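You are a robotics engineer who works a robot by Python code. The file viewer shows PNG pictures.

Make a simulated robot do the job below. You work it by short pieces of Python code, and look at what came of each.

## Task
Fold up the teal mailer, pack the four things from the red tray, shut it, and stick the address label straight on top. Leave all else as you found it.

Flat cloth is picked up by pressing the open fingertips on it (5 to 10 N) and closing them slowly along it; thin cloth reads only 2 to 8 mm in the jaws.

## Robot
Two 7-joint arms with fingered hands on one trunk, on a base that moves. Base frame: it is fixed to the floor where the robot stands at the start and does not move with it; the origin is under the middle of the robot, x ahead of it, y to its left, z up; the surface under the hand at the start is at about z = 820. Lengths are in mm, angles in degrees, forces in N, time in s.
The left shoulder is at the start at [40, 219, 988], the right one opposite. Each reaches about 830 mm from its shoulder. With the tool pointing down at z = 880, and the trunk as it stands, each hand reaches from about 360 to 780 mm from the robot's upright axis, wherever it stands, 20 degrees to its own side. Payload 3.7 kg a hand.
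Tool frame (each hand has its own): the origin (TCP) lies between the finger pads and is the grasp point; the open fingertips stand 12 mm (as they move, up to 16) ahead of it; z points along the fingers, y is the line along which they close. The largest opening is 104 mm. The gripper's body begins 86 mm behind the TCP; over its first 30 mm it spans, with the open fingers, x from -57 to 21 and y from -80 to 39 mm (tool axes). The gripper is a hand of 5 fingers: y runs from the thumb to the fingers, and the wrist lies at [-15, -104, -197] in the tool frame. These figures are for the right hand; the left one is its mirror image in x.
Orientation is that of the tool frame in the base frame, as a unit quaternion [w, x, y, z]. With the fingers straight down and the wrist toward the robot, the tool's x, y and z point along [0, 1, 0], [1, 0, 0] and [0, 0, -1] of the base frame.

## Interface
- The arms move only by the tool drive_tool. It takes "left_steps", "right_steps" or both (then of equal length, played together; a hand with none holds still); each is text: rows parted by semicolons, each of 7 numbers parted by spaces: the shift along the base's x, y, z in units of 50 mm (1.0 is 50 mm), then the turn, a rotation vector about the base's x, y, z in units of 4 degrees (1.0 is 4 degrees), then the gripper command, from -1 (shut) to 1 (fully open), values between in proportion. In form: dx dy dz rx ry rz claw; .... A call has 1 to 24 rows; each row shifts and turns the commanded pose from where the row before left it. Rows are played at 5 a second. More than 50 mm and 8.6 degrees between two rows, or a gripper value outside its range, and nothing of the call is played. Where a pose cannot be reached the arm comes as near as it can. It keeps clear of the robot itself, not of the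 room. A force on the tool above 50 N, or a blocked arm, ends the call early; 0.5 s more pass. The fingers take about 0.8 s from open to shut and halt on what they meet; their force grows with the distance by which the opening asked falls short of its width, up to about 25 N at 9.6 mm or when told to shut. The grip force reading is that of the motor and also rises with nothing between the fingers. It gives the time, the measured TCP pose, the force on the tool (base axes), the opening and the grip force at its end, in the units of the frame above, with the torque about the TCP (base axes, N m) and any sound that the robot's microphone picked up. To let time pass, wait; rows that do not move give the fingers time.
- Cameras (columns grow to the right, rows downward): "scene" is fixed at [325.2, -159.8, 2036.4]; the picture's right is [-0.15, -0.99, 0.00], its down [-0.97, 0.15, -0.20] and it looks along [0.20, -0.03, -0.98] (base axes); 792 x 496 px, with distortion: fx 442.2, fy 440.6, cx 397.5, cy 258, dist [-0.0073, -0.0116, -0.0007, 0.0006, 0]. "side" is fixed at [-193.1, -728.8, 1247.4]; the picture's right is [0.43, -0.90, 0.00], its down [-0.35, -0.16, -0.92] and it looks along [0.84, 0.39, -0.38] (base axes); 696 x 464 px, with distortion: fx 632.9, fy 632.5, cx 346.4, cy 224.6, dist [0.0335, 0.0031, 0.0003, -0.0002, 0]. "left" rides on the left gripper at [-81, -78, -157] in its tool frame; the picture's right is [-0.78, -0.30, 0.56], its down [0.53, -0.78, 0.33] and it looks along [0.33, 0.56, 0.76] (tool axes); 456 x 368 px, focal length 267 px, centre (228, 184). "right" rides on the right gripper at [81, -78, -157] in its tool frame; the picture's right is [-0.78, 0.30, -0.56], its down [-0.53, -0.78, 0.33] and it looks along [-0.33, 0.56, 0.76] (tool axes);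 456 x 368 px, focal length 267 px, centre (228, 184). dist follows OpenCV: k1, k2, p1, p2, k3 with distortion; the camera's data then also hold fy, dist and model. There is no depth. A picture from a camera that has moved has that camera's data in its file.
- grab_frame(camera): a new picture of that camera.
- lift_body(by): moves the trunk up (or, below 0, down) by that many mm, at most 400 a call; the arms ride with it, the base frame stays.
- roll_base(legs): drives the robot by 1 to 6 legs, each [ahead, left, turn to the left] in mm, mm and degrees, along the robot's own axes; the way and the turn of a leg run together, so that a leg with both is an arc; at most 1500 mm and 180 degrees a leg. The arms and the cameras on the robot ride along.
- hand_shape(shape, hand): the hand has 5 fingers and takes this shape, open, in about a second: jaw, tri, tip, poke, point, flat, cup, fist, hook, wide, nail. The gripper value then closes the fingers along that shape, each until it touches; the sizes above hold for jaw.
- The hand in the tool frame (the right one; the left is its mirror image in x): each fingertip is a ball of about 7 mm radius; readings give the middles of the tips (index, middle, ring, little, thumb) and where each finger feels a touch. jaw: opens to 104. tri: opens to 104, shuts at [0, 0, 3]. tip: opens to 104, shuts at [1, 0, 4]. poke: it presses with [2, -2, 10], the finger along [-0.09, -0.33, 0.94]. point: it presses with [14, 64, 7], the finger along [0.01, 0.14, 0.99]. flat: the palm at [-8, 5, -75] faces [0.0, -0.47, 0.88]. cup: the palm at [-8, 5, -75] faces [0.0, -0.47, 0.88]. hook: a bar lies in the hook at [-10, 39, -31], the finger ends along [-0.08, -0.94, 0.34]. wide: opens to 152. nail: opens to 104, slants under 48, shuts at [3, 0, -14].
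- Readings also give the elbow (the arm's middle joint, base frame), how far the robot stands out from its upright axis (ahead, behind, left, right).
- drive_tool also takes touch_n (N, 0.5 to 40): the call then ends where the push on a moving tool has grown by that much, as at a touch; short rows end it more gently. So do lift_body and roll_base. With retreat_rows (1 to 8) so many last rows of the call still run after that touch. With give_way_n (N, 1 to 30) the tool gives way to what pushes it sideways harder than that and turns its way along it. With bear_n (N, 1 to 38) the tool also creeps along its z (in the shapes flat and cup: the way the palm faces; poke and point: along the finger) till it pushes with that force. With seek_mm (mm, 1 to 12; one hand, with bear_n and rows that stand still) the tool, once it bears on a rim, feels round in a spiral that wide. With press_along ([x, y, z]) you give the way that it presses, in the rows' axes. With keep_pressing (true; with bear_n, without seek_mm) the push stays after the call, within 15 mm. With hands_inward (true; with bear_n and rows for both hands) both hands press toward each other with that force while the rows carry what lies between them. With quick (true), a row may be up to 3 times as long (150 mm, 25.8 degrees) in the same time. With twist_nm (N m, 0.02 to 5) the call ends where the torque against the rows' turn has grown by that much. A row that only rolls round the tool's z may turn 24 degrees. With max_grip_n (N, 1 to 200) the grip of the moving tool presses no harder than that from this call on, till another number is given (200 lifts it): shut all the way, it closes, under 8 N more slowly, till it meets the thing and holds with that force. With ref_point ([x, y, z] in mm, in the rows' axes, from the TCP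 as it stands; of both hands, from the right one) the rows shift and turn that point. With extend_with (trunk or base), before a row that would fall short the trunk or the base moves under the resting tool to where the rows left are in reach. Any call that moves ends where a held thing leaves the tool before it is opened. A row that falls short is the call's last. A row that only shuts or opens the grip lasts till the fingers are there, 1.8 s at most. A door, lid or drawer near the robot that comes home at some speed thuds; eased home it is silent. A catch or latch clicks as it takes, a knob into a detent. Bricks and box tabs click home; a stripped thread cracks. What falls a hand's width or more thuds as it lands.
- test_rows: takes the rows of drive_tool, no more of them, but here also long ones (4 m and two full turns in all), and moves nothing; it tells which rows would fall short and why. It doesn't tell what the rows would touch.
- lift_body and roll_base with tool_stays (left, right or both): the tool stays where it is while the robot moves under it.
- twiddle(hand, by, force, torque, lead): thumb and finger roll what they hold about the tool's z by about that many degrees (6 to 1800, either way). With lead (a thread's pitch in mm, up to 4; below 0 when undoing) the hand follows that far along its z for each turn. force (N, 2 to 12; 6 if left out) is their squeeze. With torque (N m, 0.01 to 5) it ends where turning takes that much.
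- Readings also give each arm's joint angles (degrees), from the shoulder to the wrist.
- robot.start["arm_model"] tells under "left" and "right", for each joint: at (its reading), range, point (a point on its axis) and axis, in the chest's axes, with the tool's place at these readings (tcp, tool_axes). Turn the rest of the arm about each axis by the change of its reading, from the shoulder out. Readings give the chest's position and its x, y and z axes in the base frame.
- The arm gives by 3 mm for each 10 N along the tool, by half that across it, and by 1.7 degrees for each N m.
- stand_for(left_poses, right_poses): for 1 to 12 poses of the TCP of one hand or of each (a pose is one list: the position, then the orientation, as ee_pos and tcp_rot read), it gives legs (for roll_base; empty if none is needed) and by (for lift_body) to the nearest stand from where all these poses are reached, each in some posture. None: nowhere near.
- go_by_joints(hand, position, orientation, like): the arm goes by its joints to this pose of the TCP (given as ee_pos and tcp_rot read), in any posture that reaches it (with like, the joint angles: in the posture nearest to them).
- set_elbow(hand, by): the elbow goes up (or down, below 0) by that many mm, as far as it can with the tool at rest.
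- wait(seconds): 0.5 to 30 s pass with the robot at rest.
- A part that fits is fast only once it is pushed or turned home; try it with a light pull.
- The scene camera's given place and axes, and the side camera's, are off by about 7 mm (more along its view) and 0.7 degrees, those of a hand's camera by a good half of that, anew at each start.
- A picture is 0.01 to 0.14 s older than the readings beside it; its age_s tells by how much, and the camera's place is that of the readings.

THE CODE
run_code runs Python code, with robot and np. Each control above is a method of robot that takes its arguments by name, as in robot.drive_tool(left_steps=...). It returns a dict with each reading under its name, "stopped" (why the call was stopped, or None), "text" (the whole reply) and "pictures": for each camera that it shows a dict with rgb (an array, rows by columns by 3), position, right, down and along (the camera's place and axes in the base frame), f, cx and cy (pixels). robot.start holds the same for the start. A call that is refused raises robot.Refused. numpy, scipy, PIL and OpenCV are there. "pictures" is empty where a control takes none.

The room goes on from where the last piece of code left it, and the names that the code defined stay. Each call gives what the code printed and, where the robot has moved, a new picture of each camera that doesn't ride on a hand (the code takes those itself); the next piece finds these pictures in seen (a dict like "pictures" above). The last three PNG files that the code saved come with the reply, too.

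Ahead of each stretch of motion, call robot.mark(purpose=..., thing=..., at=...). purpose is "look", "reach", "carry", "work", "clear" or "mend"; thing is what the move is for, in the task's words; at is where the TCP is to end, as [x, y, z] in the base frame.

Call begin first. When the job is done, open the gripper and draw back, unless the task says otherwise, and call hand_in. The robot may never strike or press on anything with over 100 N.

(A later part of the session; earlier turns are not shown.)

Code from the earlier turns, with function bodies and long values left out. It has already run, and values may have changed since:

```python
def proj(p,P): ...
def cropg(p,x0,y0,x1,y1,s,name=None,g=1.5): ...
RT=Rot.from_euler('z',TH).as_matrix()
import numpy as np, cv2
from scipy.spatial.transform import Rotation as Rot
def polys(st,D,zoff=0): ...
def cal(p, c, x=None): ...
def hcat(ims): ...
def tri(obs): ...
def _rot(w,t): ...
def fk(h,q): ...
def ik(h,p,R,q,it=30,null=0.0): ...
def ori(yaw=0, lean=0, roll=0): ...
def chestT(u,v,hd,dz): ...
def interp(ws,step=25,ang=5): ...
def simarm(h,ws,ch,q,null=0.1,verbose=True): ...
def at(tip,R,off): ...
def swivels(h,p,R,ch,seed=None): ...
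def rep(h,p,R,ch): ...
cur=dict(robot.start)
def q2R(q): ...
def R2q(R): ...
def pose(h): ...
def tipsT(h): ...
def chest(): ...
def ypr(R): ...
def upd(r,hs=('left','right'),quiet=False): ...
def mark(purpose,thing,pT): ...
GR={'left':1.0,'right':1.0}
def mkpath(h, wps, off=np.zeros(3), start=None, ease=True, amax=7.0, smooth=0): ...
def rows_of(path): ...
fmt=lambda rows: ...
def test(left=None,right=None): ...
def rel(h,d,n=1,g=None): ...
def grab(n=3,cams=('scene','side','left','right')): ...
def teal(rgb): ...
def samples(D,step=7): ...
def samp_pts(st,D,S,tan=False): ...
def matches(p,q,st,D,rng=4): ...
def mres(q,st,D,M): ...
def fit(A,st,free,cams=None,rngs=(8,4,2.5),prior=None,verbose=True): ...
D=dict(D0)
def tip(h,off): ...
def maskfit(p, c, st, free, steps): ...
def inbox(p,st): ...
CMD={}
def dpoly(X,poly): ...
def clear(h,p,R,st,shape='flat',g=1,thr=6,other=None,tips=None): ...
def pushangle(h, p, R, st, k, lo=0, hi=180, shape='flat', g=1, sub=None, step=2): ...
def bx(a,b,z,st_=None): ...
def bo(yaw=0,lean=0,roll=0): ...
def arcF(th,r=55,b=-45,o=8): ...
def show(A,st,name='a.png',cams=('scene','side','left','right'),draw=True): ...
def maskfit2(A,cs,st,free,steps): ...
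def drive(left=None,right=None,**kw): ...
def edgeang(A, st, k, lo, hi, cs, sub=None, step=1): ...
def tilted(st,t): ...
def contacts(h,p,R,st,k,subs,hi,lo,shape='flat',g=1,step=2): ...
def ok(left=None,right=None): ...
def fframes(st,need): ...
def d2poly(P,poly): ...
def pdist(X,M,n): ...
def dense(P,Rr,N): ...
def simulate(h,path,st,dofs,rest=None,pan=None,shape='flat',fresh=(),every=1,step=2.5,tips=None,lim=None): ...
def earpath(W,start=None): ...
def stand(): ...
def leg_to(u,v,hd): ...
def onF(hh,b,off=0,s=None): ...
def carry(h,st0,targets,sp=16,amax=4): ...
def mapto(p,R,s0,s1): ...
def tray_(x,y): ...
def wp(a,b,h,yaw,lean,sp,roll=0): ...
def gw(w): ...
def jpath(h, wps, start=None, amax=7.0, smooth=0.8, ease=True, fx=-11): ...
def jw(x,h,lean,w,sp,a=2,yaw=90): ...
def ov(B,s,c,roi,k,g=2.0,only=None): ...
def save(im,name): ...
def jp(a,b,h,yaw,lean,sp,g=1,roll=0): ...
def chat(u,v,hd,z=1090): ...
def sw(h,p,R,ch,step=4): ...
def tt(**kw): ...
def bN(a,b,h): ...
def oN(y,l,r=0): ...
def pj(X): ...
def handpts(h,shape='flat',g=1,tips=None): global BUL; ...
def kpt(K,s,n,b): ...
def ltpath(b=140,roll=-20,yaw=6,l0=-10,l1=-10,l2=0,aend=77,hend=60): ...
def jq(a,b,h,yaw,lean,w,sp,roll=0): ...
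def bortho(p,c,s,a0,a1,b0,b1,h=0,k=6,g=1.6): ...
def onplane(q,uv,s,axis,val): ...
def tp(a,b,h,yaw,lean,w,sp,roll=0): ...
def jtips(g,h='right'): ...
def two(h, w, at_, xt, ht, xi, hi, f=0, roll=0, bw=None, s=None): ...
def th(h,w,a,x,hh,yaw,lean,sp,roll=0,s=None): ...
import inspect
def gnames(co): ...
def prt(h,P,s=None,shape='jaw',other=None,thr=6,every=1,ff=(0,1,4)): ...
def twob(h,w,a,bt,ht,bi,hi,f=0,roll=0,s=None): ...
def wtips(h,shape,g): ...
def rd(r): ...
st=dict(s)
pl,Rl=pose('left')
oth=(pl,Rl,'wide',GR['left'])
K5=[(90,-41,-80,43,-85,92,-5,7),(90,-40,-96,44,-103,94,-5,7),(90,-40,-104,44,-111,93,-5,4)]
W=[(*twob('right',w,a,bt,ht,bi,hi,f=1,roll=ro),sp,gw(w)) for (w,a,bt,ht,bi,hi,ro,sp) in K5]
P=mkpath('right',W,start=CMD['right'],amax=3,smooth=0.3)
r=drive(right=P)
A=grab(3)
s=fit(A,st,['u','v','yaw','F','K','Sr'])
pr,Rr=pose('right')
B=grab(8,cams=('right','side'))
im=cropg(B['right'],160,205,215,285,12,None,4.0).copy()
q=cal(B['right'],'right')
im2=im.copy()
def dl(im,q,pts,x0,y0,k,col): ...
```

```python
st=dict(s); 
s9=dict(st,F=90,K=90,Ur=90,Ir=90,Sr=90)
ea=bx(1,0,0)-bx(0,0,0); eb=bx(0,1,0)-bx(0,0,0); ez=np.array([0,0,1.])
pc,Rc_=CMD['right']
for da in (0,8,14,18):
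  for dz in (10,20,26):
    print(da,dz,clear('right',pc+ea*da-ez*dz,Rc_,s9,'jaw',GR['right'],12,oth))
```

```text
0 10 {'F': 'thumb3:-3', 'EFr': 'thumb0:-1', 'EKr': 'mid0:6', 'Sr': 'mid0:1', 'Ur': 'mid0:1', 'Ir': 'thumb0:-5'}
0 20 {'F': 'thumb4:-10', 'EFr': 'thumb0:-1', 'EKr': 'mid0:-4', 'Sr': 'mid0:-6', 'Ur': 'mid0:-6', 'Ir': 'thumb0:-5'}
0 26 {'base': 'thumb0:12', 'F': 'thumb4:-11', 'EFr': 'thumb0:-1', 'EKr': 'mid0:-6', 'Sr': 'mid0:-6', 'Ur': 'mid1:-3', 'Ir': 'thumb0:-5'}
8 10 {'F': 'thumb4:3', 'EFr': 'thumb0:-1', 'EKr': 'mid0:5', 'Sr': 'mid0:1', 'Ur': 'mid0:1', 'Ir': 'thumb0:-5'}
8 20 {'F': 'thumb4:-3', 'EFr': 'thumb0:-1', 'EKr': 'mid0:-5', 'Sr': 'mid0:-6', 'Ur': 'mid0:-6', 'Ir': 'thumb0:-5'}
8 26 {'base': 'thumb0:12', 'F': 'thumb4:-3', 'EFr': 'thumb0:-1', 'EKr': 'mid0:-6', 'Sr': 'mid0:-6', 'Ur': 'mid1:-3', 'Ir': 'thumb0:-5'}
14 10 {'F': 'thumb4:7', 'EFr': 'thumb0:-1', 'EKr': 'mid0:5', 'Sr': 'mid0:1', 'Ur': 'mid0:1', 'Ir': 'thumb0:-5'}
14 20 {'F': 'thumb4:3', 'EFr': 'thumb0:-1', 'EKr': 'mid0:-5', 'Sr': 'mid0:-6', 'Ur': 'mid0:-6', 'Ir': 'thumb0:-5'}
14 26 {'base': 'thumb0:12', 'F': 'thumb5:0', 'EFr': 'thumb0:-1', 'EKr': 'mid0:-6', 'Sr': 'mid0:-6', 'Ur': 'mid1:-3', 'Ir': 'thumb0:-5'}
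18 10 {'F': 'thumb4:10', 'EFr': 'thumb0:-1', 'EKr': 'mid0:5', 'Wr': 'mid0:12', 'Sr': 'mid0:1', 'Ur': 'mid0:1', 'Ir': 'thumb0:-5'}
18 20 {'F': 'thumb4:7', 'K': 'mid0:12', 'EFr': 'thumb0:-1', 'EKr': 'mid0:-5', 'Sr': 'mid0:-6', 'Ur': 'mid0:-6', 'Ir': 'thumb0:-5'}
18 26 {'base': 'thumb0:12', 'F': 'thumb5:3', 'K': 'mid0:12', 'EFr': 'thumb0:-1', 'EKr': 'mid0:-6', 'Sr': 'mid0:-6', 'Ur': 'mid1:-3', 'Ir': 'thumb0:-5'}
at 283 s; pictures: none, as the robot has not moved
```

```python
K5=[(90,-34,-104.5,46,-110.5,88.5,-8,4)]
W=[(*twob('right',w,a,bt,ht,bi,hi,f=1,roll=ro),sp,gw(w)) for (w,a,bt,ht,bi,hi,ro,sp) in K5]
P=mkpath('right',W,start=CMD['right'],amax=3)
prt('right',P,other=oth,ff=(0,1,2,4))
for dz in (10,18): print(clear('right',P[-1][0]-ez*dz,P[-1][1],s9,'jaw',GR['right'],12,oth))
assert ok(right=P)
mark('work','top of the right side wall of the mailer',P[-1][0]-ez*8)
r=drive(right=P); rd(r)
print(np.round([inbox(t,s)[0] for t in tipsT('right')],1))
pc,Rc_=CMD['right']
r=drive(right=[(pc,Rc_,GR['right'])]*9,bear_n=34,press_along=list(RT@(-ez+0.12*ea))); rd(r)
print(np.round([inbox(t,s)[0] for t in tipsT('right')],1))
A=grab(4)
s=fit(A,dict(st,F=89,K=89),['u','v','yaw','F','K','Sr'])
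save(hcat([cropg(A['right'],120,100,330,340,4,None,3.0),cropg(A['side'],70,150,230,260,6,None,2.5)]),'b.png')
show(A,s,'a.png',draw=False)
```

```text
[ 1. 33. -5.] i[ 33 -95  92] m[  34 -112   93] r[  32 -128   98] t[ -42 -104   44] {'F': 'thumb3:5', 'EFr': 'thumb0:-1', 'Sr': 'thumb0:4', 'Ur': 'thumb2:5', 'Ir': 'thumb0:-2'}
[ 1. 33. -6.] i[ 35 -94  91] m[  36 -111   92] r[  34 -128   98] t[ -41 -104   44] {'EFr': 'thumb0:-1', 'Sr': 'thumb0:4', 'Ur': 'thumb2:5', 'Ir': 'thumb0:-2'}
[ 2. 31. -7.] i[ 39 -94  90] m[  40 -111   91] r[  38 -127   96] t[ -38 -104   45] {'EFr': 'thumb0:-1', 'Sr': 'thumb0:4', 'Ur': 'thumb2:4', 'Ir': 'thumb0:-3'}
[ 2. 29. -8.] i[ 44 -94  88] m[  44 -111   89] r[  43 -127   95] t[ -35 -104   46] {'EFr': 'thumb0:-1', 'Sr': 'thumb0:3', 'Ur': 'mid0:3', 'Ir': 'thumb0:-3'}
[ 2. 28. -8.] i[ 46 -94  87] m[  46 -110   88] r[  45 -127   95] t[ -34 -104   46] {'EFr': 'thumb0:-2', 'Sr': 'thumb0:3', 'Ur': 'mid0:3', 'Ir': 'thumb0:-3'}
{'F': 'thumb4:9', 'EFr': 'thumb0:-2', 'EKr': 'mid0:0', 'Sr': 'mid0:-3', 'Ur': 'mid0:-4', 'Ir': 'thumb0:-6'}
{'F': 'thumb4:4', 'EFr': 'thumb0:-2', 'EKr': 'mid0:-7', 'Sr': 'mid0:-5', 'Ur': 'mid0:-3', 'Ir': 'thumb0:-6'}
t=284.5  {'left_still pressing with': 14, 'left_touch': [None, [15.1, 49.9, 10.9], None, None, [4.1, -53.2, 9.3]], 'right_touch': [None, None, None, None, [-6.2, -47.9, 6.0]], "right joints allow a turn about the tool's z of": [90.0, -80.0]}
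  r p [515.2 225.2 890.6] ypr [ 1.7 28.4 -7.5] F [ 0.3  4.6 -1.1] w 74.8 g 0.1 elb [ 347.  -42. 1124.] q [97, 13, -113, 103, 30, -92, 108]
left F(T) [-0.6 -1.1 14.1] tq [0.14, 0.06, 0.09] tips [[-6.0, 46.2, 4.0], [10.4, 50.0, 3.2], [27.5, 49.5, 0.0], [43.0, 50.0, -14.5], [-1.7, -48.7, 3.0]] touch [None, [15.1, 49.9, 10.9], None, None, [4.1, -53.2, 9.3]]
right F(T) [ 0.3  4.6 -1.1] tq [0.08, -0.13, -0.18] tips [[6.1, 44.2, 3.6], [-10.6, 43.8, 4.1], [-27.7, 44.9, 0.5], [-42.3, 43.8, -13.0], [-0.1, -45.7, 3.4]] touch [None, None, None, None, [-6.2, -47.9, 6.0]]
[] None
[[  45.   -93.    85.8]
 [  44.7 -109.6   87.1]
 [  43.8 -126.2   92.7]
 [  36.3 -139.3  105.6]
 [ -34.2 -103.5   43.9]]
t=286.6  {'left_mean force': [1.61, -1.91, 12.77], 'left_still pressing with': 14, 'left_touch': [None, [15.8, 52.3, 10.7], None, None, [4.4, -51.7, 10.8]], 'right_mean force': [-3.39, 5.66, 15.76], 'right_touch': [None, [-13.6, 61.2, 8.4], None, None, [2.7, -52.3, -61.4]], "right joints allow a turn about the tool's z of": [90.0, -80.0], 'heard': 'click, click'}
  r p [517.4 226.3 872.6] ypr [ 2.3 31.6 -8.1] F [-7.5  2.5 20.8] w 71.8 g 2.3 elb [ 348.  -35. 1109.] q [94, 11, -115, 101, 24, -92, 110]
left F(T) [ 3.  -1.  14.4] tq [0.17, 0.09, 0.13] tips [[-5.7, 48.8, 4.1], [11.3, 51.0, 3.0], [27.5, 49.5, 0.0], [43.0, 50.0, -14.5], [-0.5, -46.4, 3.3]] touch [None, [15.8, 52.3, 10.7], None, None, [4.4, -51.7, 10.8]]
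right F(T) [-7.5  2.5 20.8] tq [-0.79, -0.99, 0.0] tips [[6.1, 40.7, 3.8], [-11.1, 59.1, 1.2], [-27.4, 40.4, 1.1], [-42.0, 42.6, -11.2], [0.7, -38.0, 3.2]] touch [None, [-13.6, 61.2, 8.4], None, None, [2.7, -52.3, -61.4]]
['heard: click, click'] None
[[  43.1  -91.7   68. ]
 [  57.3 -107.5   81.8]
 [  41.2 -124.7   74.1]
 [  36.5 -137.8   87.4]
 [ -24.1 -101.4   27.9]]
u=519.2(0.3) v=323.2(0.3) yaw=-0.2(0.1) F=85.6(0.3) K=84.3(0.1) Sr=88.9(0.4) {'scene': (216, 0.18), 'side': (139, 0.49), 'left': (33, 1.07), 'right': (23, 0.42)}
at 287 s; pictures: scene, side, b.png, a.png
```

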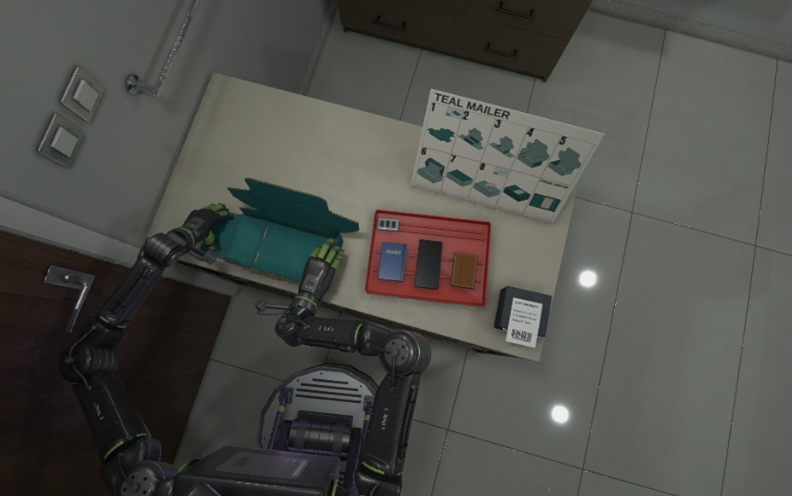

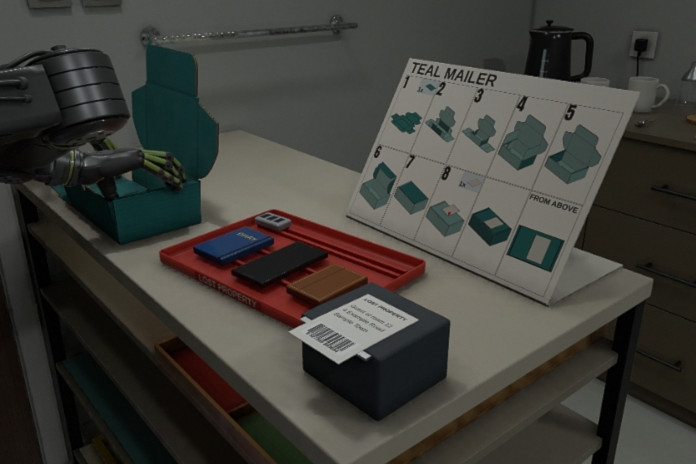

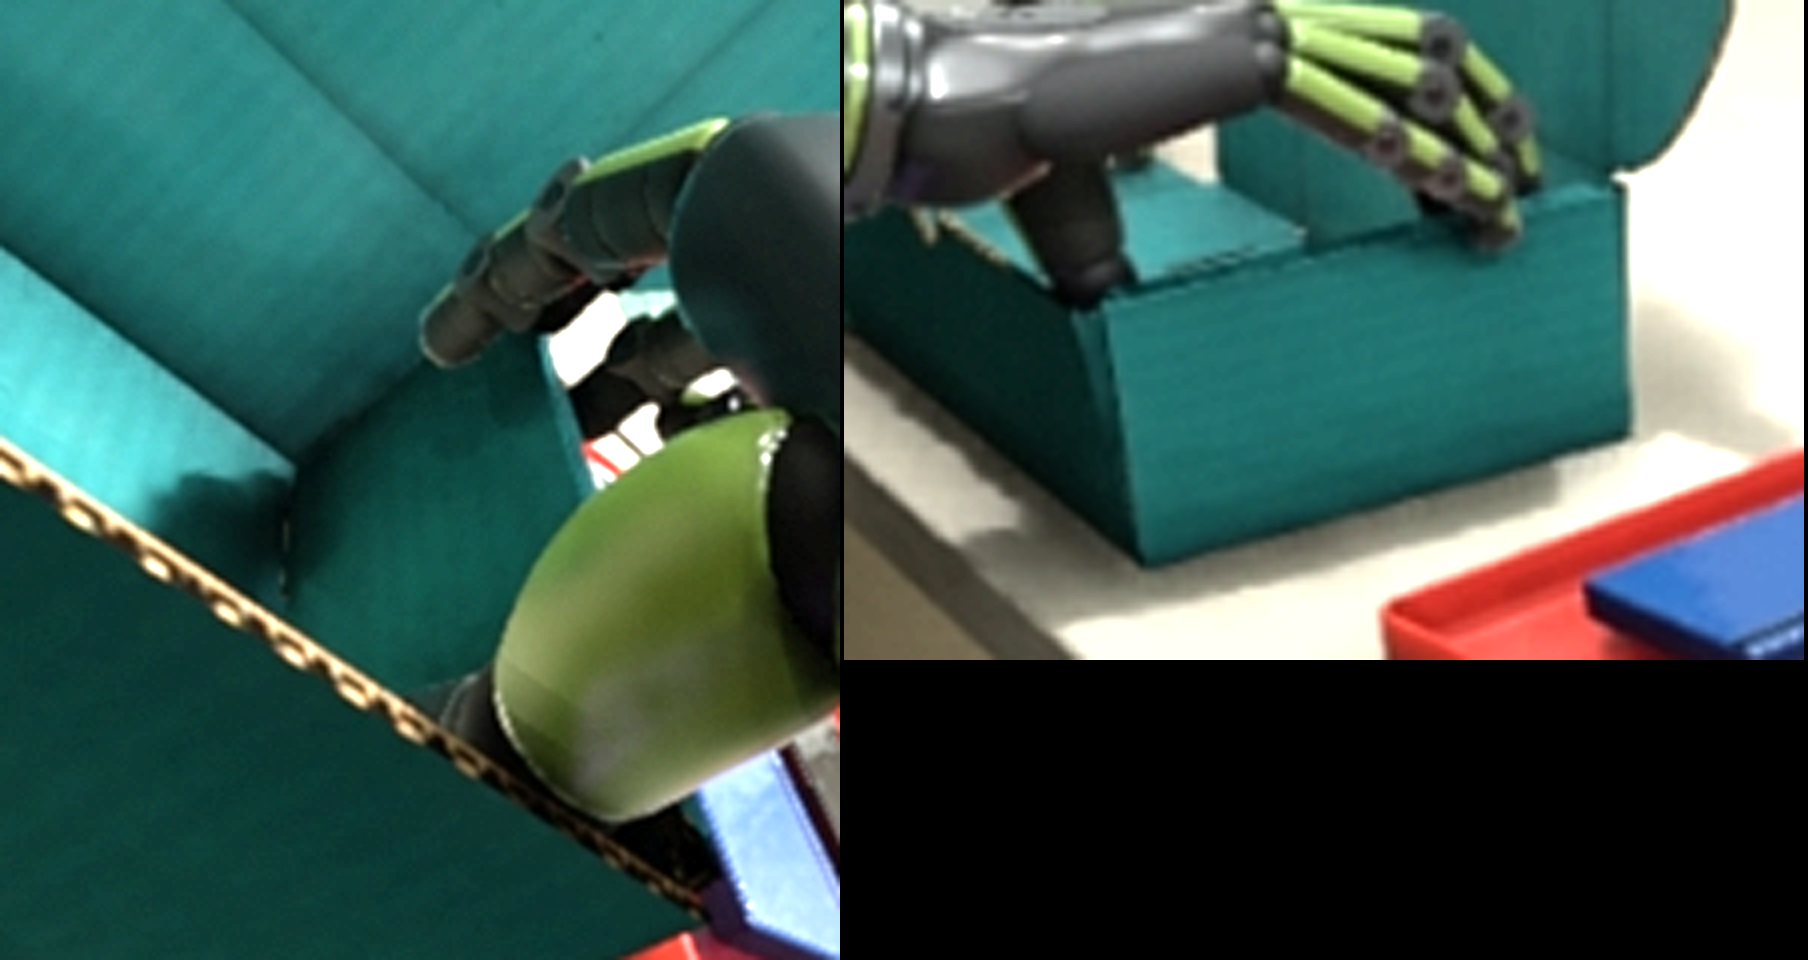

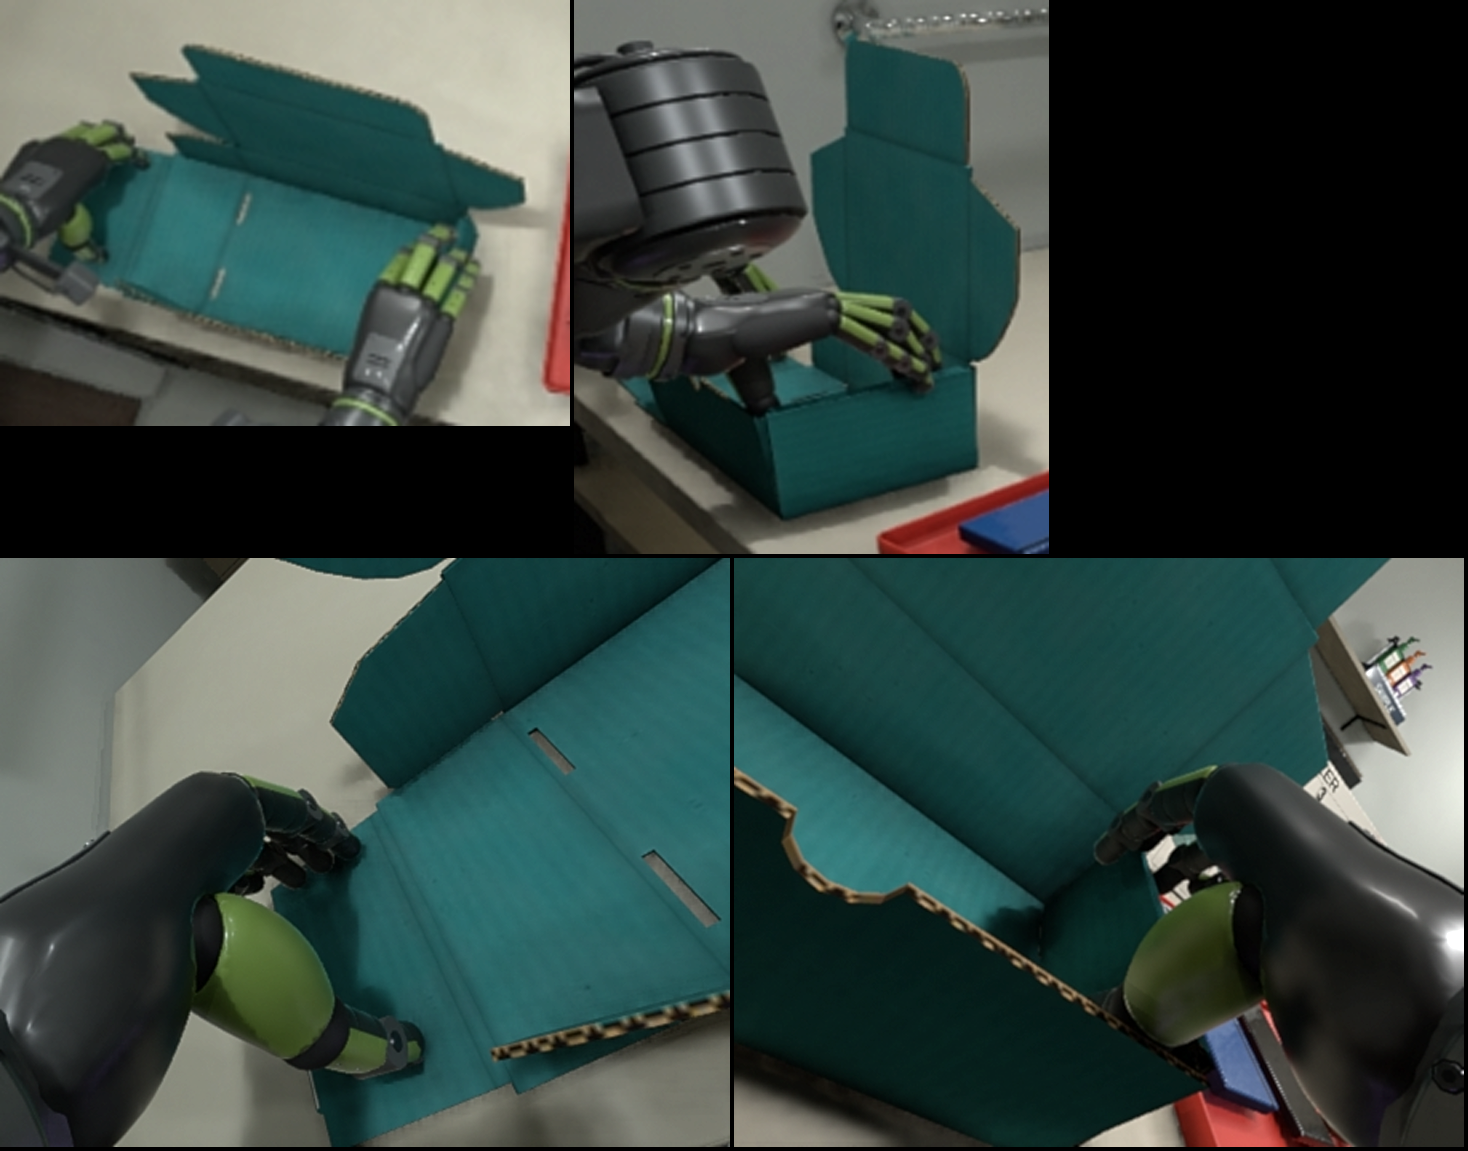

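```python
st=dict(s); st.update(F=85,K=84.3,Sr=90,Ur=90,Ir=90,EKl=0,EFl=1,Sl=0)
def wtip(g,h='left'):
    y=45.5+38.2*g; dz=-15*(max(y-50,0)/30)**2
    T_=np.array([[6,y,4.2+dz],[-11,y,4.5+dz*0.95],[-28,y,0.3+dz*0.8],[-43,min(y+1,0.72*y+14),-14+dz],[0,-y-0.7,3+dz]])
    return T_*([-1,1,1] if h=='left' else 1)
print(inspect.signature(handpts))
P_,R_,N_=handpts('left','wide',0.93,wtip(0.93)); 
for k in('idx0','idx1','idx2','idx4','idx8','thumb0','thumb1','thumb2','thumb4','thumb8'): i=list(N_).index(k); print(k,np.round(P_[i],1),round(R_[i],1))
PP=polys(dict(st,F=90,K=90),D,-1)
for k in('EFl','EKl','Wl','Sl','Il'): print(k,np.round(inbox(PP[k],st)).astype(int).tolist())
print(np.round([inbox(t,st)[0] for t in tipsT('right')],1), np.round([inbox(t,st)[0] for t in tipsT('left')],1))
```

```text
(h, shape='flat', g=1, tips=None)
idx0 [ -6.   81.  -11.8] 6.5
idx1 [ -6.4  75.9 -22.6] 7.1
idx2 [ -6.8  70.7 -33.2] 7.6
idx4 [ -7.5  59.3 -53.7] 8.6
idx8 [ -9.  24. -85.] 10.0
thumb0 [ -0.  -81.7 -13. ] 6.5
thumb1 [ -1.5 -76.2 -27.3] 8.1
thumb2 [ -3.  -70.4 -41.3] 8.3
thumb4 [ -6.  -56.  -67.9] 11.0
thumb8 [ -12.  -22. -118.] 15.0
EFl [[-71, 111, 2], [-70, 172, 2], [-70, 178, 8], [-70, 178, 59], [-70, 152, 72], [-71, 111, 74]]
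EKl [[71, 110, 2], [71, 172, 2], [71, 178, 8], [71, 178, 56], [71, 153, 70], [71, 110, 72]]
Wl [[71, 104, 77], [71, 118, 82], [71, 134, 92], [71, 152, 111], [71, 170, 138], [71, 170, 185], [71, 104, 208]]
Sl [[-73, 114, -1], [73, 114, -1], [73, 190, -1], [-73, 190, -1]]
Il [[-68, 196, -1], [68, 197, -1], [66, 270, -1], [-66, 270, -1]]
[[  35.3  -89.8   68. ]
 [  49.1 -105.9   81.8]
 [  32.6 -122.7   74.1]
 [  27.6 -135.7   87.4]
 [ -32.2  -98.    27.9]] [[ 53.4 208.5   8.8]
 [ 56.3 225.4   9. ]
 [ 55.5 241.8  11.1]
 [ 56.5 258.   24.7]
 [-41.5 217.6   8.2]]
at 287 s; pictures: none, as the robot has not moved
```

```python
def gy(y): return (y-45.5)/38.2
def lw(a,b,h,yaw,lean,roll,y,sp):
    # midpoint between index tip and thumb tip at (a,b,h)
    g=gy(y); R=bo(yaw,lean,roll); T_=wtip(g); return (bx(a,b,h)-R@((T_[0]+T_[4])/2),R,sp,g)
def densify(P,k=4):
    out=[P[0]]
    for (p0,Ra,g0),(p1,Rb,g1) in zip(P[:-1],P[1:]):
        rv=Rot.from_matrix(Rb@Ra.T).as_rotvec()
        for t in np.arange(1,k+1)/k: out.append((p0+(p1-p0)*t,Rot.from_rotvec(rv*t).as_matrix()@Ra,g0+(g1-g0)*t))
    return out
def earsim(P,s0,other=None,k=4):
    s_=dict(s0)
    for j,(p,R,g) in enumerate(densify(P,k)):
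        P_,R_,N_=handpts('left','wide',g,wtip(g)); X=p+P_@R.T; info=[]
        for e,wl in(('EFl','F'),('EKl','K')):
            part=''
            for it in range(200):
                d=dpoly(X,polys(s_,D,-1)[e])-R_-1; i=d.argmin()
                if d[i]>0: break
                part=N_[i]
                if s_[wl]<90: s_[wl]+=1
                else: s_[e]+=1
            c=inbox(X[i],s_)[0]
            info.append('%s=%d/%d %s d%.0f@%s'%(e,s_[e],s_[wl],N_[i],d[i],np.round(c).astype(int).tolist()))
        if j%k==0:
            cl=clear('left',p,R,s_,'wide',g,5,other,wtip(g)); cl.pop('EFl',0); cl.pop('EKl',0)
            print(j//k,round(g,2),*info,cl)
    return s_
pr,Rr=pose('right'); othR=(pr+ez*8,Rr,'jaw',GR['right'])
pl,Rl=pose('left')
WE=[lw(0,218,40,5,0,-8,70,22),lw(-8,196,52,10,0,-16,83.7,22),lw(-6,176,50,10,0,-18,83.7,14),lw(10,174,50,9,0,-18,83.7,12),lw(10,163,50,0,0,-18,83.7,12),
    lw(2,162,46,0,0,-18,62,10),lw(0,152,44,0,0,-18,42,10),lw(0,136,42,0,0,-18,27,10),lw(0,116,40,0,0,-18,21,12),lw(0,92,40,0,0,-18,24,12),lw(0,73,40,0,0,-18,37,10),lw(0,66,40,0,0,-18,46,8)]
PE=mkpath('left',WE,smooth=0.3)
print(len(PE)); s_=earsim(PE,st,othR)
```

```text
20
0 0.1 EFl=1/85 thumb1 d39@[-44, 218, 24] EKl=0/84 idx0 d28@[54, 208, 9] {'Il': 'mid0:1', 'table': 'mid0:3'}
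1 0.31 EFl=1/85 thumb1 d35@[-53, 217, 34] EKl=0/84 idx0 d29@[60, 212, 19] {}
2 0.69 EFl=1/85 thumb0 d25@[-73, 210, 41] EKl=0/84 idx0 d33@[71, 218, 41] {}
3 0.94 EFl=1/85 thumb1 d8@[-83, 192, 64] EKl=0/84 idx0 d24@[75, 209, 50] {}
4 1.0 EFl=1/85 thumb1 d2@[-85, 178, 64] EKl=0/84 idx0 d12@[76, 197, 51] {}
5 1.0 EFl=1/89 thumb1 d1@[-81, 168, 63] EKl=0/84 idx0 d3@[80, 187, 50] {}
6 1.0 EFl=10/90 thumb1 d0@[-70, 167, 63] EKl=0/84 idx1 d5@[85, 186, 60] {}
7 1.0 EFl=12/90 thumb1 d0@[-68, 168, 63] EKl=0/84 idx1 d3@[88, 171, 60] {}
8 0.81 EFl=16/90 thumb1 d1@[-65, 168, 61] EKl=3/90 idx2 d0@[75, 165, 69] {}
9 0.44 EFl=23/90 thumb1 d1@[-57, 167, 60] EKl=19/90 idx2 d1@[60, 165, 68] {}
10 -0.04 EFl=39/90 thumb0 d0@[-44, 156, 44] EKl=43/90 idx0 d0@[45, 150, 44] {}
11 -0.3 EFl=54/90 thumb0 d0@[-34, 147, 43] EKl=60/90 idx0 d0@[34, 141, 43] {}
12 -0.5 EFl=68/90 thumb0 d0@[-27, 137, 41] EKl=75/90 idx0 d0@[27, 131, 42] {}
13 -0.59 EFl=82/90 thumb0 d0@[-23, 125, 40] EKl=89/90 idx0 d0@[23, 119, 41] {}
14 -0.62 EFl=96/90 thumb0 d1@[-22, 114, 40] EKl=103/90 idx0 d1@[22, 108, 40] {}
15 -0.59 EFl=109/90 thumb0 d0@[-23, 102, 40] EKl=116/90 idx0 d0@[23, 96, 40] {}
16 -0.5 EFl=123/90 thumb0 d0@[-27, 91, 40] EKl=129/90 idx0 d0@[27, 85, 40] {}
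17 -0.32 EFl=137/90 thumb0 d0@[-33, 82, 40] EKl=142/90 idx0 d0@[33, 76, 40] {}
18 -0.12 EFl=151/90 thumb0 d0@[-41, 73, 40] EKl=159/90 mid3 d0@[54, 94, 70] {}
19 0.01 EFl=159/90 thumb0 d1@[-46, 69, 40] EKl=169/90 mid3 d0@[57, 90, 71] {'K': 'mid3:4', 'L': 'mid4:4'}
at 287 s; pictures: none, as the robot has not moved
```

```python
WE=[lw(0,218,40,5,0,-8,70,22),lw(-8,196,52,10,0,-16,83.7,22),lw(-6,176,50,10,0,-18,83.7,14),lw(10,174,50,9,0,-18,83.7,12),lw(10,163,50,0,0,-18,83.7,12)]
PE=mkpath('left',WE,smooth=0.3); n=len(PE)-1
PR=[(pr+(ez*7+ea*0.5)*min(1,i/3),Rr,GR['right']) for i in range(n+1)]
assert ok(left=PE,right=PR)
mark('reach','left ears of the mailer',PE[-1][0])
r=drive(left=PE,right=PR); rd(r); CMD['right']=None
A=grab(3)
s=fit(A,dict(st,F=89,EFl=10),['u','v','yaw','F','K','EKl','EFl'])
print(np.round([inbox(t,s)[0] for t in tipsT('right')],1)); print(np.round([inbox(t,s)[0] for t in tipsT('left')],1))
show(A,s,'a.png')
```

```text
t=288.7  {'left_touch': [None, None, None, None, [-6.3, -60.3, -25.5]], 'right_touch': [None, [-13.3, 62.7, 8.2], [-22.1, 40.9, -1.5], None, None], "left joints allow a turn about the tool's z of": [60.0, -110.0], "right joints allow a turn about the tool's z of": [90.0, -80.0]}
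  l p [528.9 485.2 846. ] ypr [ -0.9  -0.4 -18.1] F [-0.1  0.7 -1.4] w 151.6 g 0.1 elb [ 141.  632. 1016.] q [70, 44, -67, 76, 79, -54, 22]
  r p [521.5 224.6 872.9] ypr [ 2.5 30.7 -8.3] F [-2.7  1.3 14.4] w 74.4 g 0.1 elb [ 350.  -39. 1109.] q [94, 12, -115, 101, 25, -92, 109]
left F(T) [-0.1  0.7 -1.4] tq [-0.04, 0.04, -0.06] tips [[-6.1, 82.9, -13.4], [10.5, 83.5, -13.0], [27.6, 83.3, -17.0], [45.3, 76.4, -34.6], [0.1, -84.3, -17.0]] touch [None, None, None, None, [-6.3, -60.3, -25.5]]
right F(T) [-2.7  1.3 14.4] tq [-0.55, -0.76, 0.06] tips [[5.5, 40.3, 4.4], [-10.9, 61.3, 0.9], [-27.4, 40.4, 1.1], [-42.0, 42.6, -11.2], [0.7, -38.1, 4.5]] touch [None, [-13.3, 62.7, 8.2], [-22.1, 40.9, -1.5], None, None]
[] None
u=518.5(0.4) v=321.4(0.4) yaw=1.4(0.1) F=87.3(1.3) K=82.6(0.1) EKl=2.6(1.2) EFl=10.8(10.0) {'scene': (144, 0.31), 'side': (131, 0.51), 'left': (26, 0.75), 'right': (9, 2.07)}
[[  37.7  -91.4   67. ]
 [  53.1 -106.8   82.8]
 [  34.3 -123.5   74. ]
 [  29.2 -136.3   87.4]
 [ -29.9  -97.4   27.6]]
[[ 97.3 158.5  38. ]
 [ 98.5 174.1  32.5]
 [ 99.  191.6  31. ]
 [ 93.1 214.2  42.3]
 [-69.5 172.4  40.7]]
at 289 s; pictures: scene, side, a.png
```

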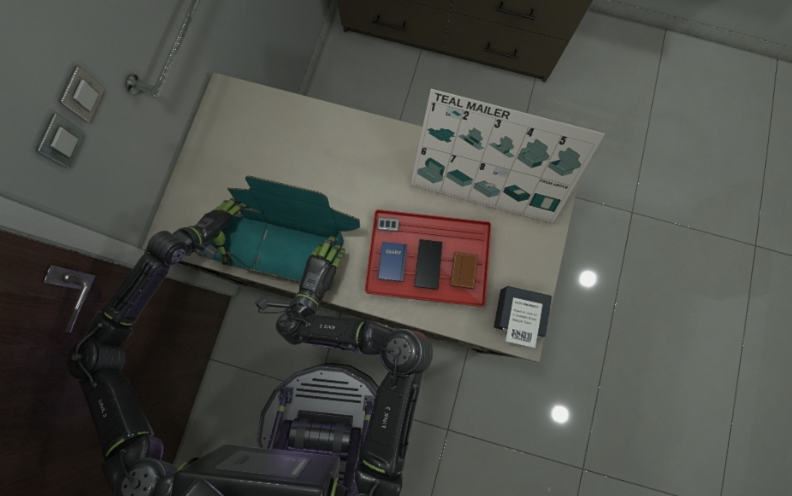

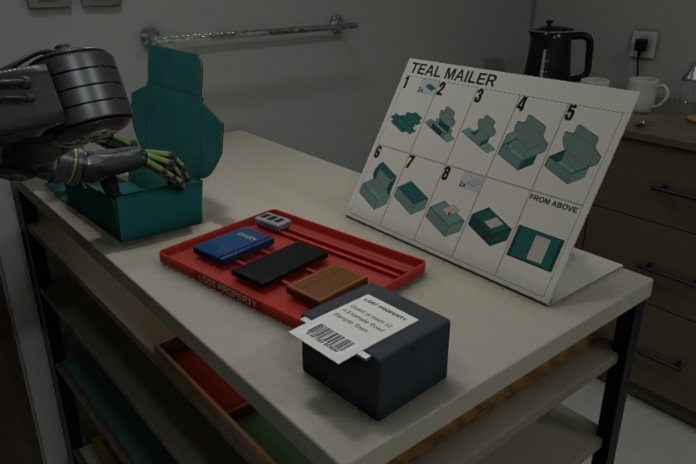

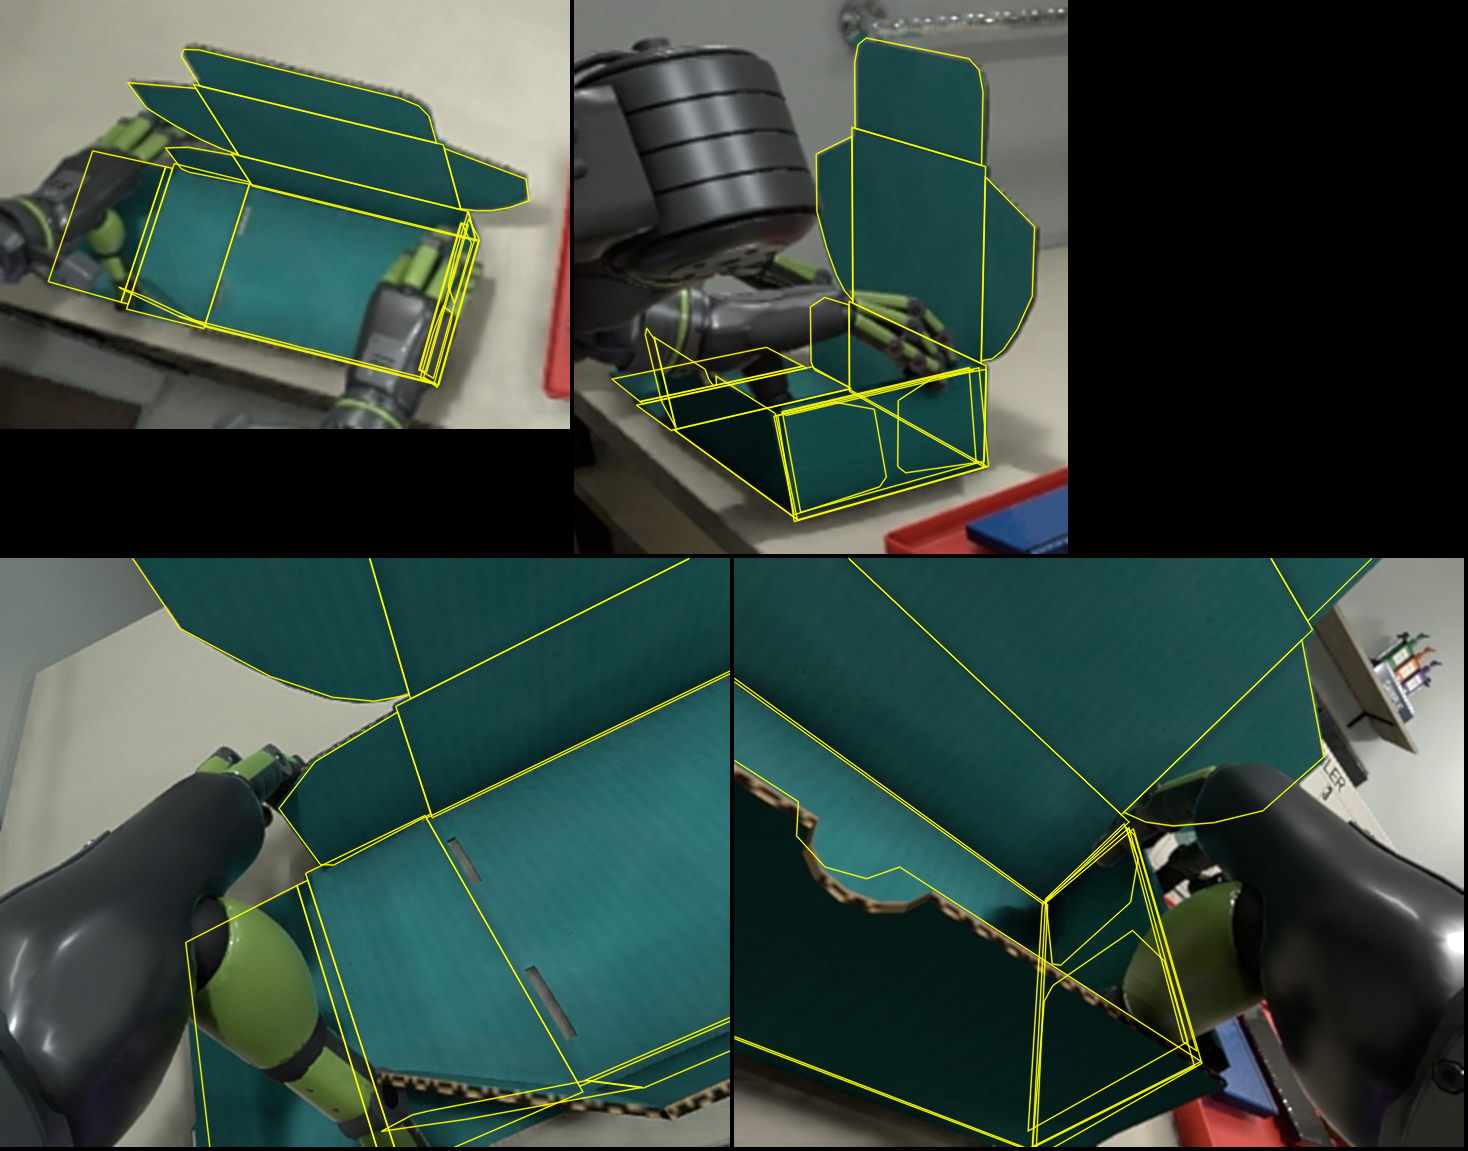

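```python
s=fit(A,dict(s,F=82,EFl=15),['u','v','yaw','F','K','EKl','EFl'],rngs=(12,6,3))
print(np.round([inbox(t,s)[0] for t in tipsT('left')],1))
show(A,s,'a.png',cams=('left','right'))
save(cropg(A['scene'],180,175,350,300,10,None,2.2),'b.png')
```

```text
u=518.5(0.4) v=321.3(0.4) yaw=1.4(0.1) F=84.5(0.4) K=82.6(0.1) EKl=2.6(1.2) EFl=10.2(0.7) {'scene': (158, 0.36), 'side': (131, 0.54), 'left': (29, 0.68), 'right': (10, 2.78)}
[[ 97.3 158.6  38. ]
 [ 98.5 174.2  32.5]
 [ 99.1 191.7  31. ]
 [ 93.2 214.2  42.3]
 [-69.4 172.5  40.7]]
at 289 s; pictures: a.png, b.png
```

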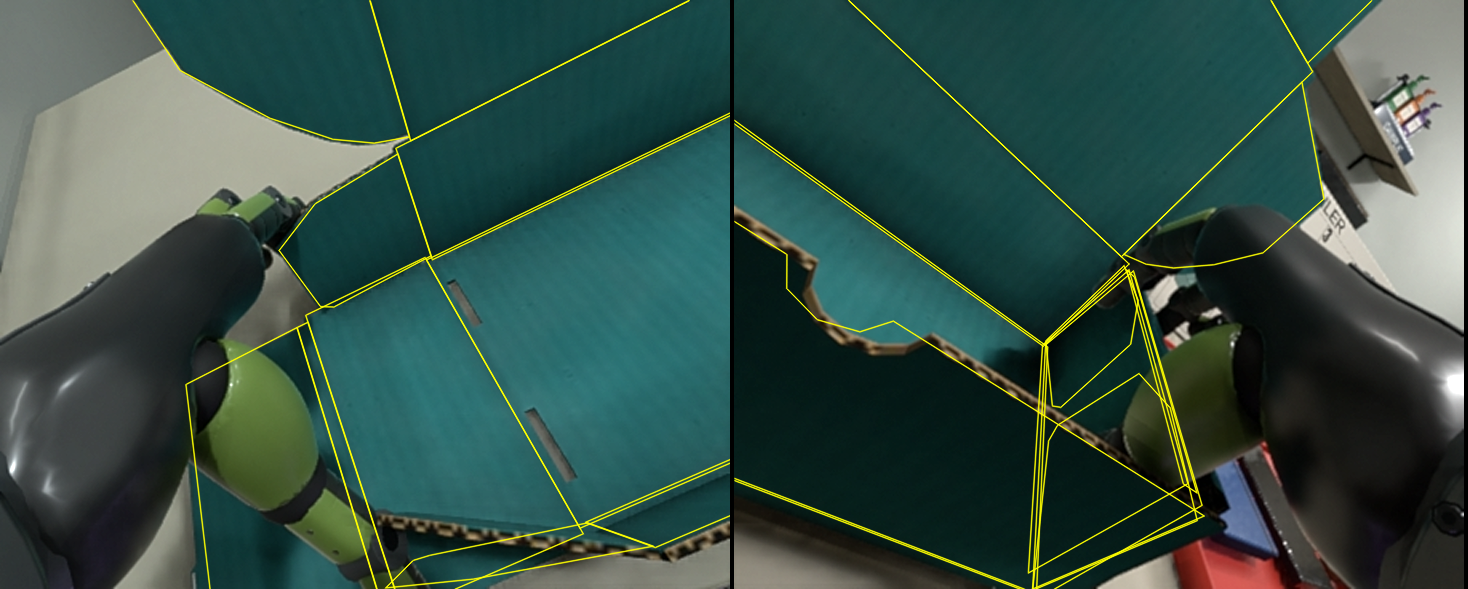

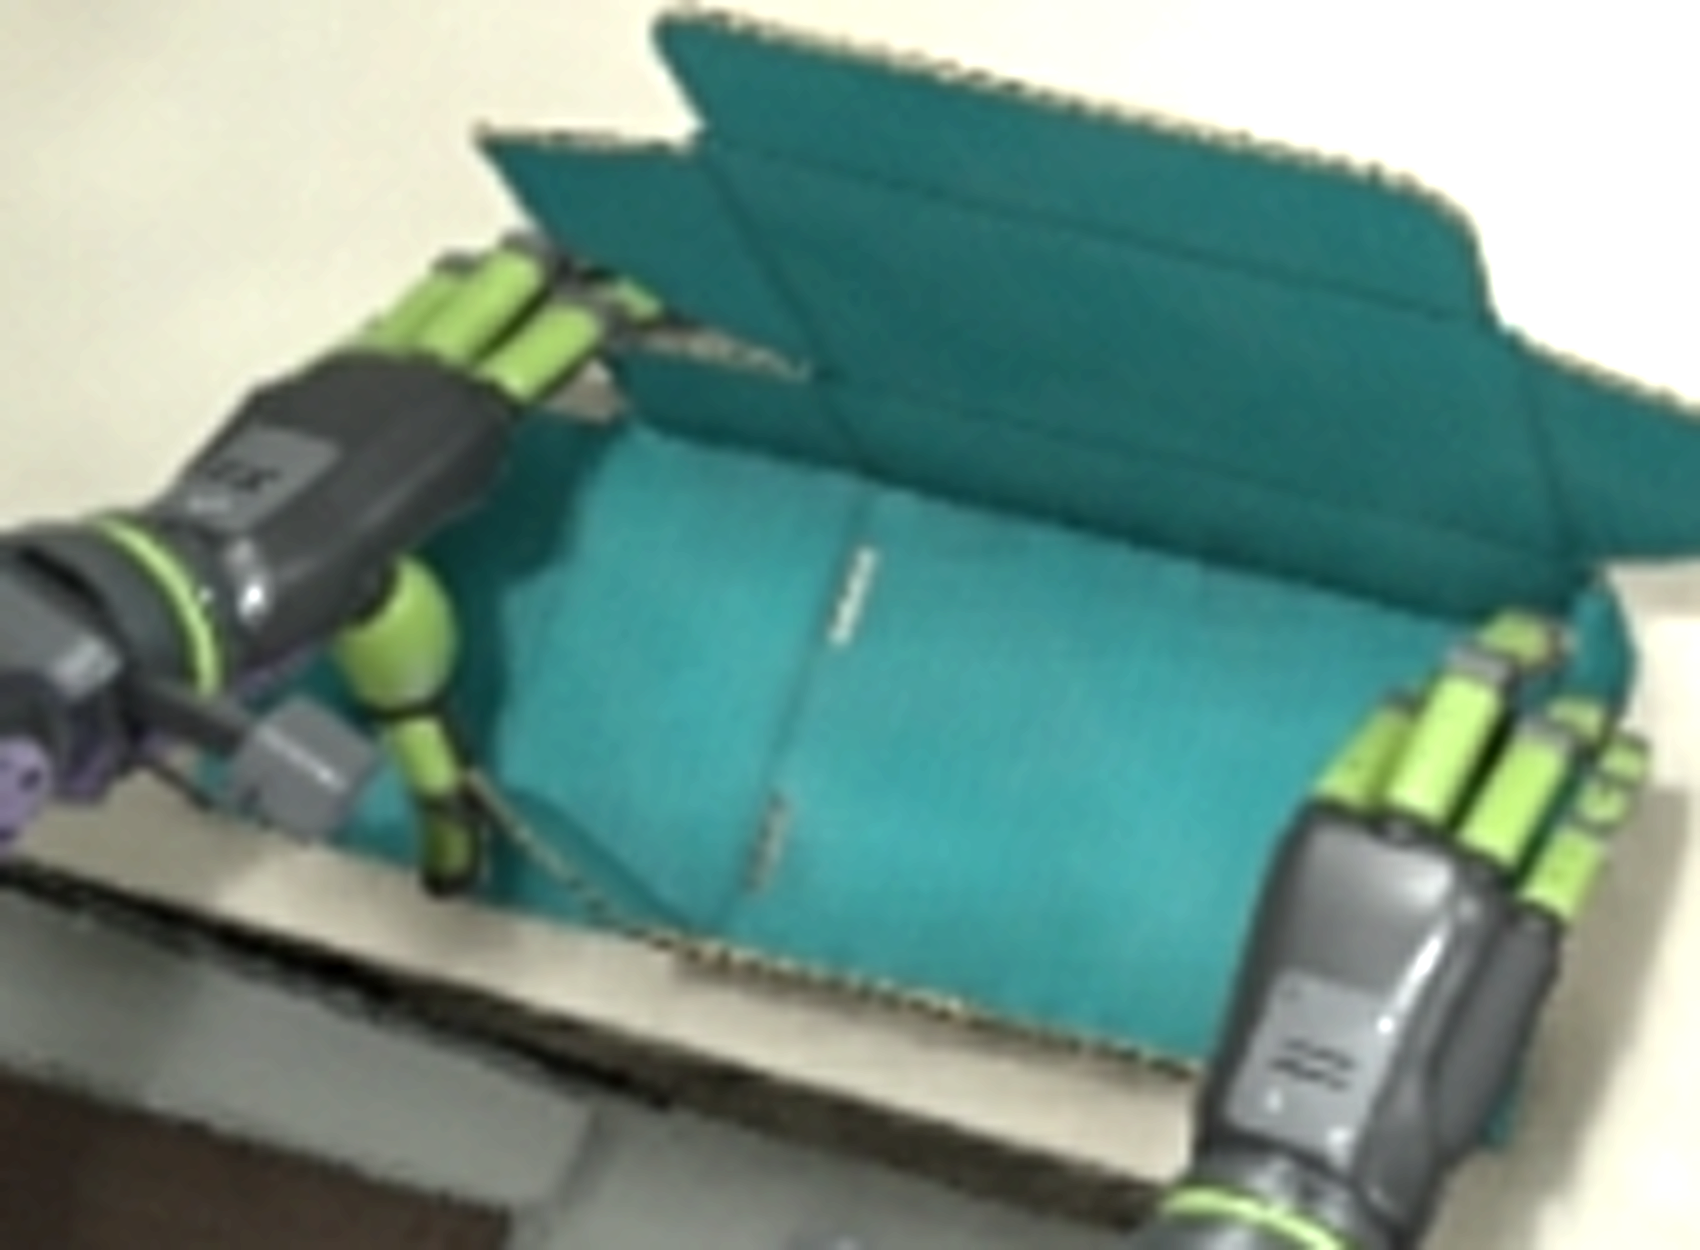

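```python
st=dict(s); st.update(F=84,EFl=10)
WE=[lw(4,168,44,3,0,-18,83.7,10),lw(4,160,45,6,0,-18,83.7,10),lw(2,159,44,5,0,-18,62,10),lw(0,150,43,5,0,-18,42,10),lw(0,135,42,5,0,-18,27,10),lw(0,116,40,5,0,-18,21,12),lw(0,92,40,5,0,-18,24,12),lw(0,74,40,4,0,-18,37,10),lw(0,69,40,3,0,-18,44,8)]
PE=mkpath('left',WE,smooth=0.3,start=pose('left'))
pr,Rr=pose('right'); othR=(pr,Rr,'jaw',GR['right'])
print(len(PE)); s_=earsim(PE,st,othR)
assert ok(left=PE)
k=6
mark('work','left ears of the mailer',PE[-1][0])
r=drive(left=PE[:k+1]); rd(r)
A=grab(3)
save(hcat([cropg(A['scene'],180,175,350,300,6,None,2.2),cropg(A['left'],0,0,456,368,2,None,1.8)]),'b.png')
```

```text
15
0 1.0 EFl=17/90 thumb2 d0@[-57, 177, 67] EKl=2/83 idx3 d0@[82, 168, 69] {}
1 1.0 EFl=17/90 thumb2 d3@[-62, 176, 69] EKl=2/84 idx2 d0@[83, 169, 61] {}
2 1.0 EFl=17/90 thumb2 d7@[-68, 169, 71] EKl=2/88 idx2 d0@[77, 173, 65] {}
3 0.86 EFl=17/90 thumb2 d1@[-65, 162, 71] EKl=6/90 idx2 d0@[72, 169, 65] {}
4 0.52 EFl=23/90 thumb1 d0@[-60, 159, 58] EKl=16/90 idx2 d0@[62, 168, 66] {}
5 0.09 EFl=39/90 thumb1 d1@[-48, 155, 58] EKl=34/90 idx0 d0@[50, 154, 43] {}
6 -0.24 EFl=55/90 thumb0 d0@[-37, 144, 42] EKl=54/90 idx0 d1@[37, 144, 43] {}
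7 -0.48 EFl=69/90 thumb0 d0@[-28, 136, 42] EKl=70/90 idx0 d1@[28, 134, 42] {}
8 -0.58 EFl=82/90 thumb0 d0@[-24, 125, 40] EKl=84/90 idx0 d1@[24, 123, 41] {}
9 -0.63 EFl=95/90 thumb0 d0@[-22, 114, 40] EKl=97/90 idx0 d0@[22, 112, 40] {}
10 -0.59 EFl=109/90 thumb0 d1@[-23, 103, 40] EKl=110/90 idx0 d0@[23, 101, 40] {}
11 -0.54 EFl=121/90 thumb0 d0@[-25, 92, 40] EKl=123/90 idx0 d1@[25, 90, 40] {}
12 -0.37 EFl=136/90 thumb1 d1@[-33, 85, 55] EKl=136/90 idx0 d0@[32, 81, 40] {}
13 -0.18 EFl=149/90 thumb1 d0@[-40, 77, 55] EKl=149/90 idx0 d0@[39, 72, 40] {}
14 -0.04 EFl=156/90 thumb0 d0@[-44, 70, 40] EKl=158/90 mid3 d0@[55, 96, 70] {}
t=289.4 STOP: stopped in row 1 (right hand): the held thing left the tool; the commanded pose is now the measured one {'left_touch': [None, None, None, None, [-5.9, -61.8, -25.4]], 'right_touch': [None, [-14.1, 50.5, 11.1], None, None, None], "left joints allow a turn about the tool's z of": [60.0, -110.0], 'stopped in row 1 (right hand)': 'the held thing left the tool; the commanded pose is now the measured one'}
  l p [530.4 484.7 844.5] ypr [ -1.1  -0.5 -18.1] F [ 0.4  0.8 -0.4] w 151.6 g 0.1 elb [ 141.  632. 1016.] q [69, 44, -67, 75, 79, -54, 21]
left F(T) [ 0.4  0.8 -0.4] tq [-0.04, -0.03, -0.06] tips [[-6.1, 82.9, -13.4], [10.5, 83.5, -13.0], [27.6, 83.3, -17.0], [45.3, 76.4, -34.6], [0.1, -84.3, -17.0]] touch [None, None, None, None, [-5.9, -61.8, -25.4]]
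right F(T) [ 3.   0.8 12.1] tq [-0.38, -0.35, 0.07] tips [[5.9, 43.8, 4.3], [-12.0, 48.8, 3.0], [-26.8, 46.4, -0.1], [-42.1, 44.0, -12.5], [0.4, -47.3, 2.7]] touch [None, [-14.1, 50.5, 11.1], None, None, None]
[] stopped in row 1 (right hand): the held thing left the tool; the commanded pose is now the measured one
at 290 s; pictures: scene, side, b.png
```

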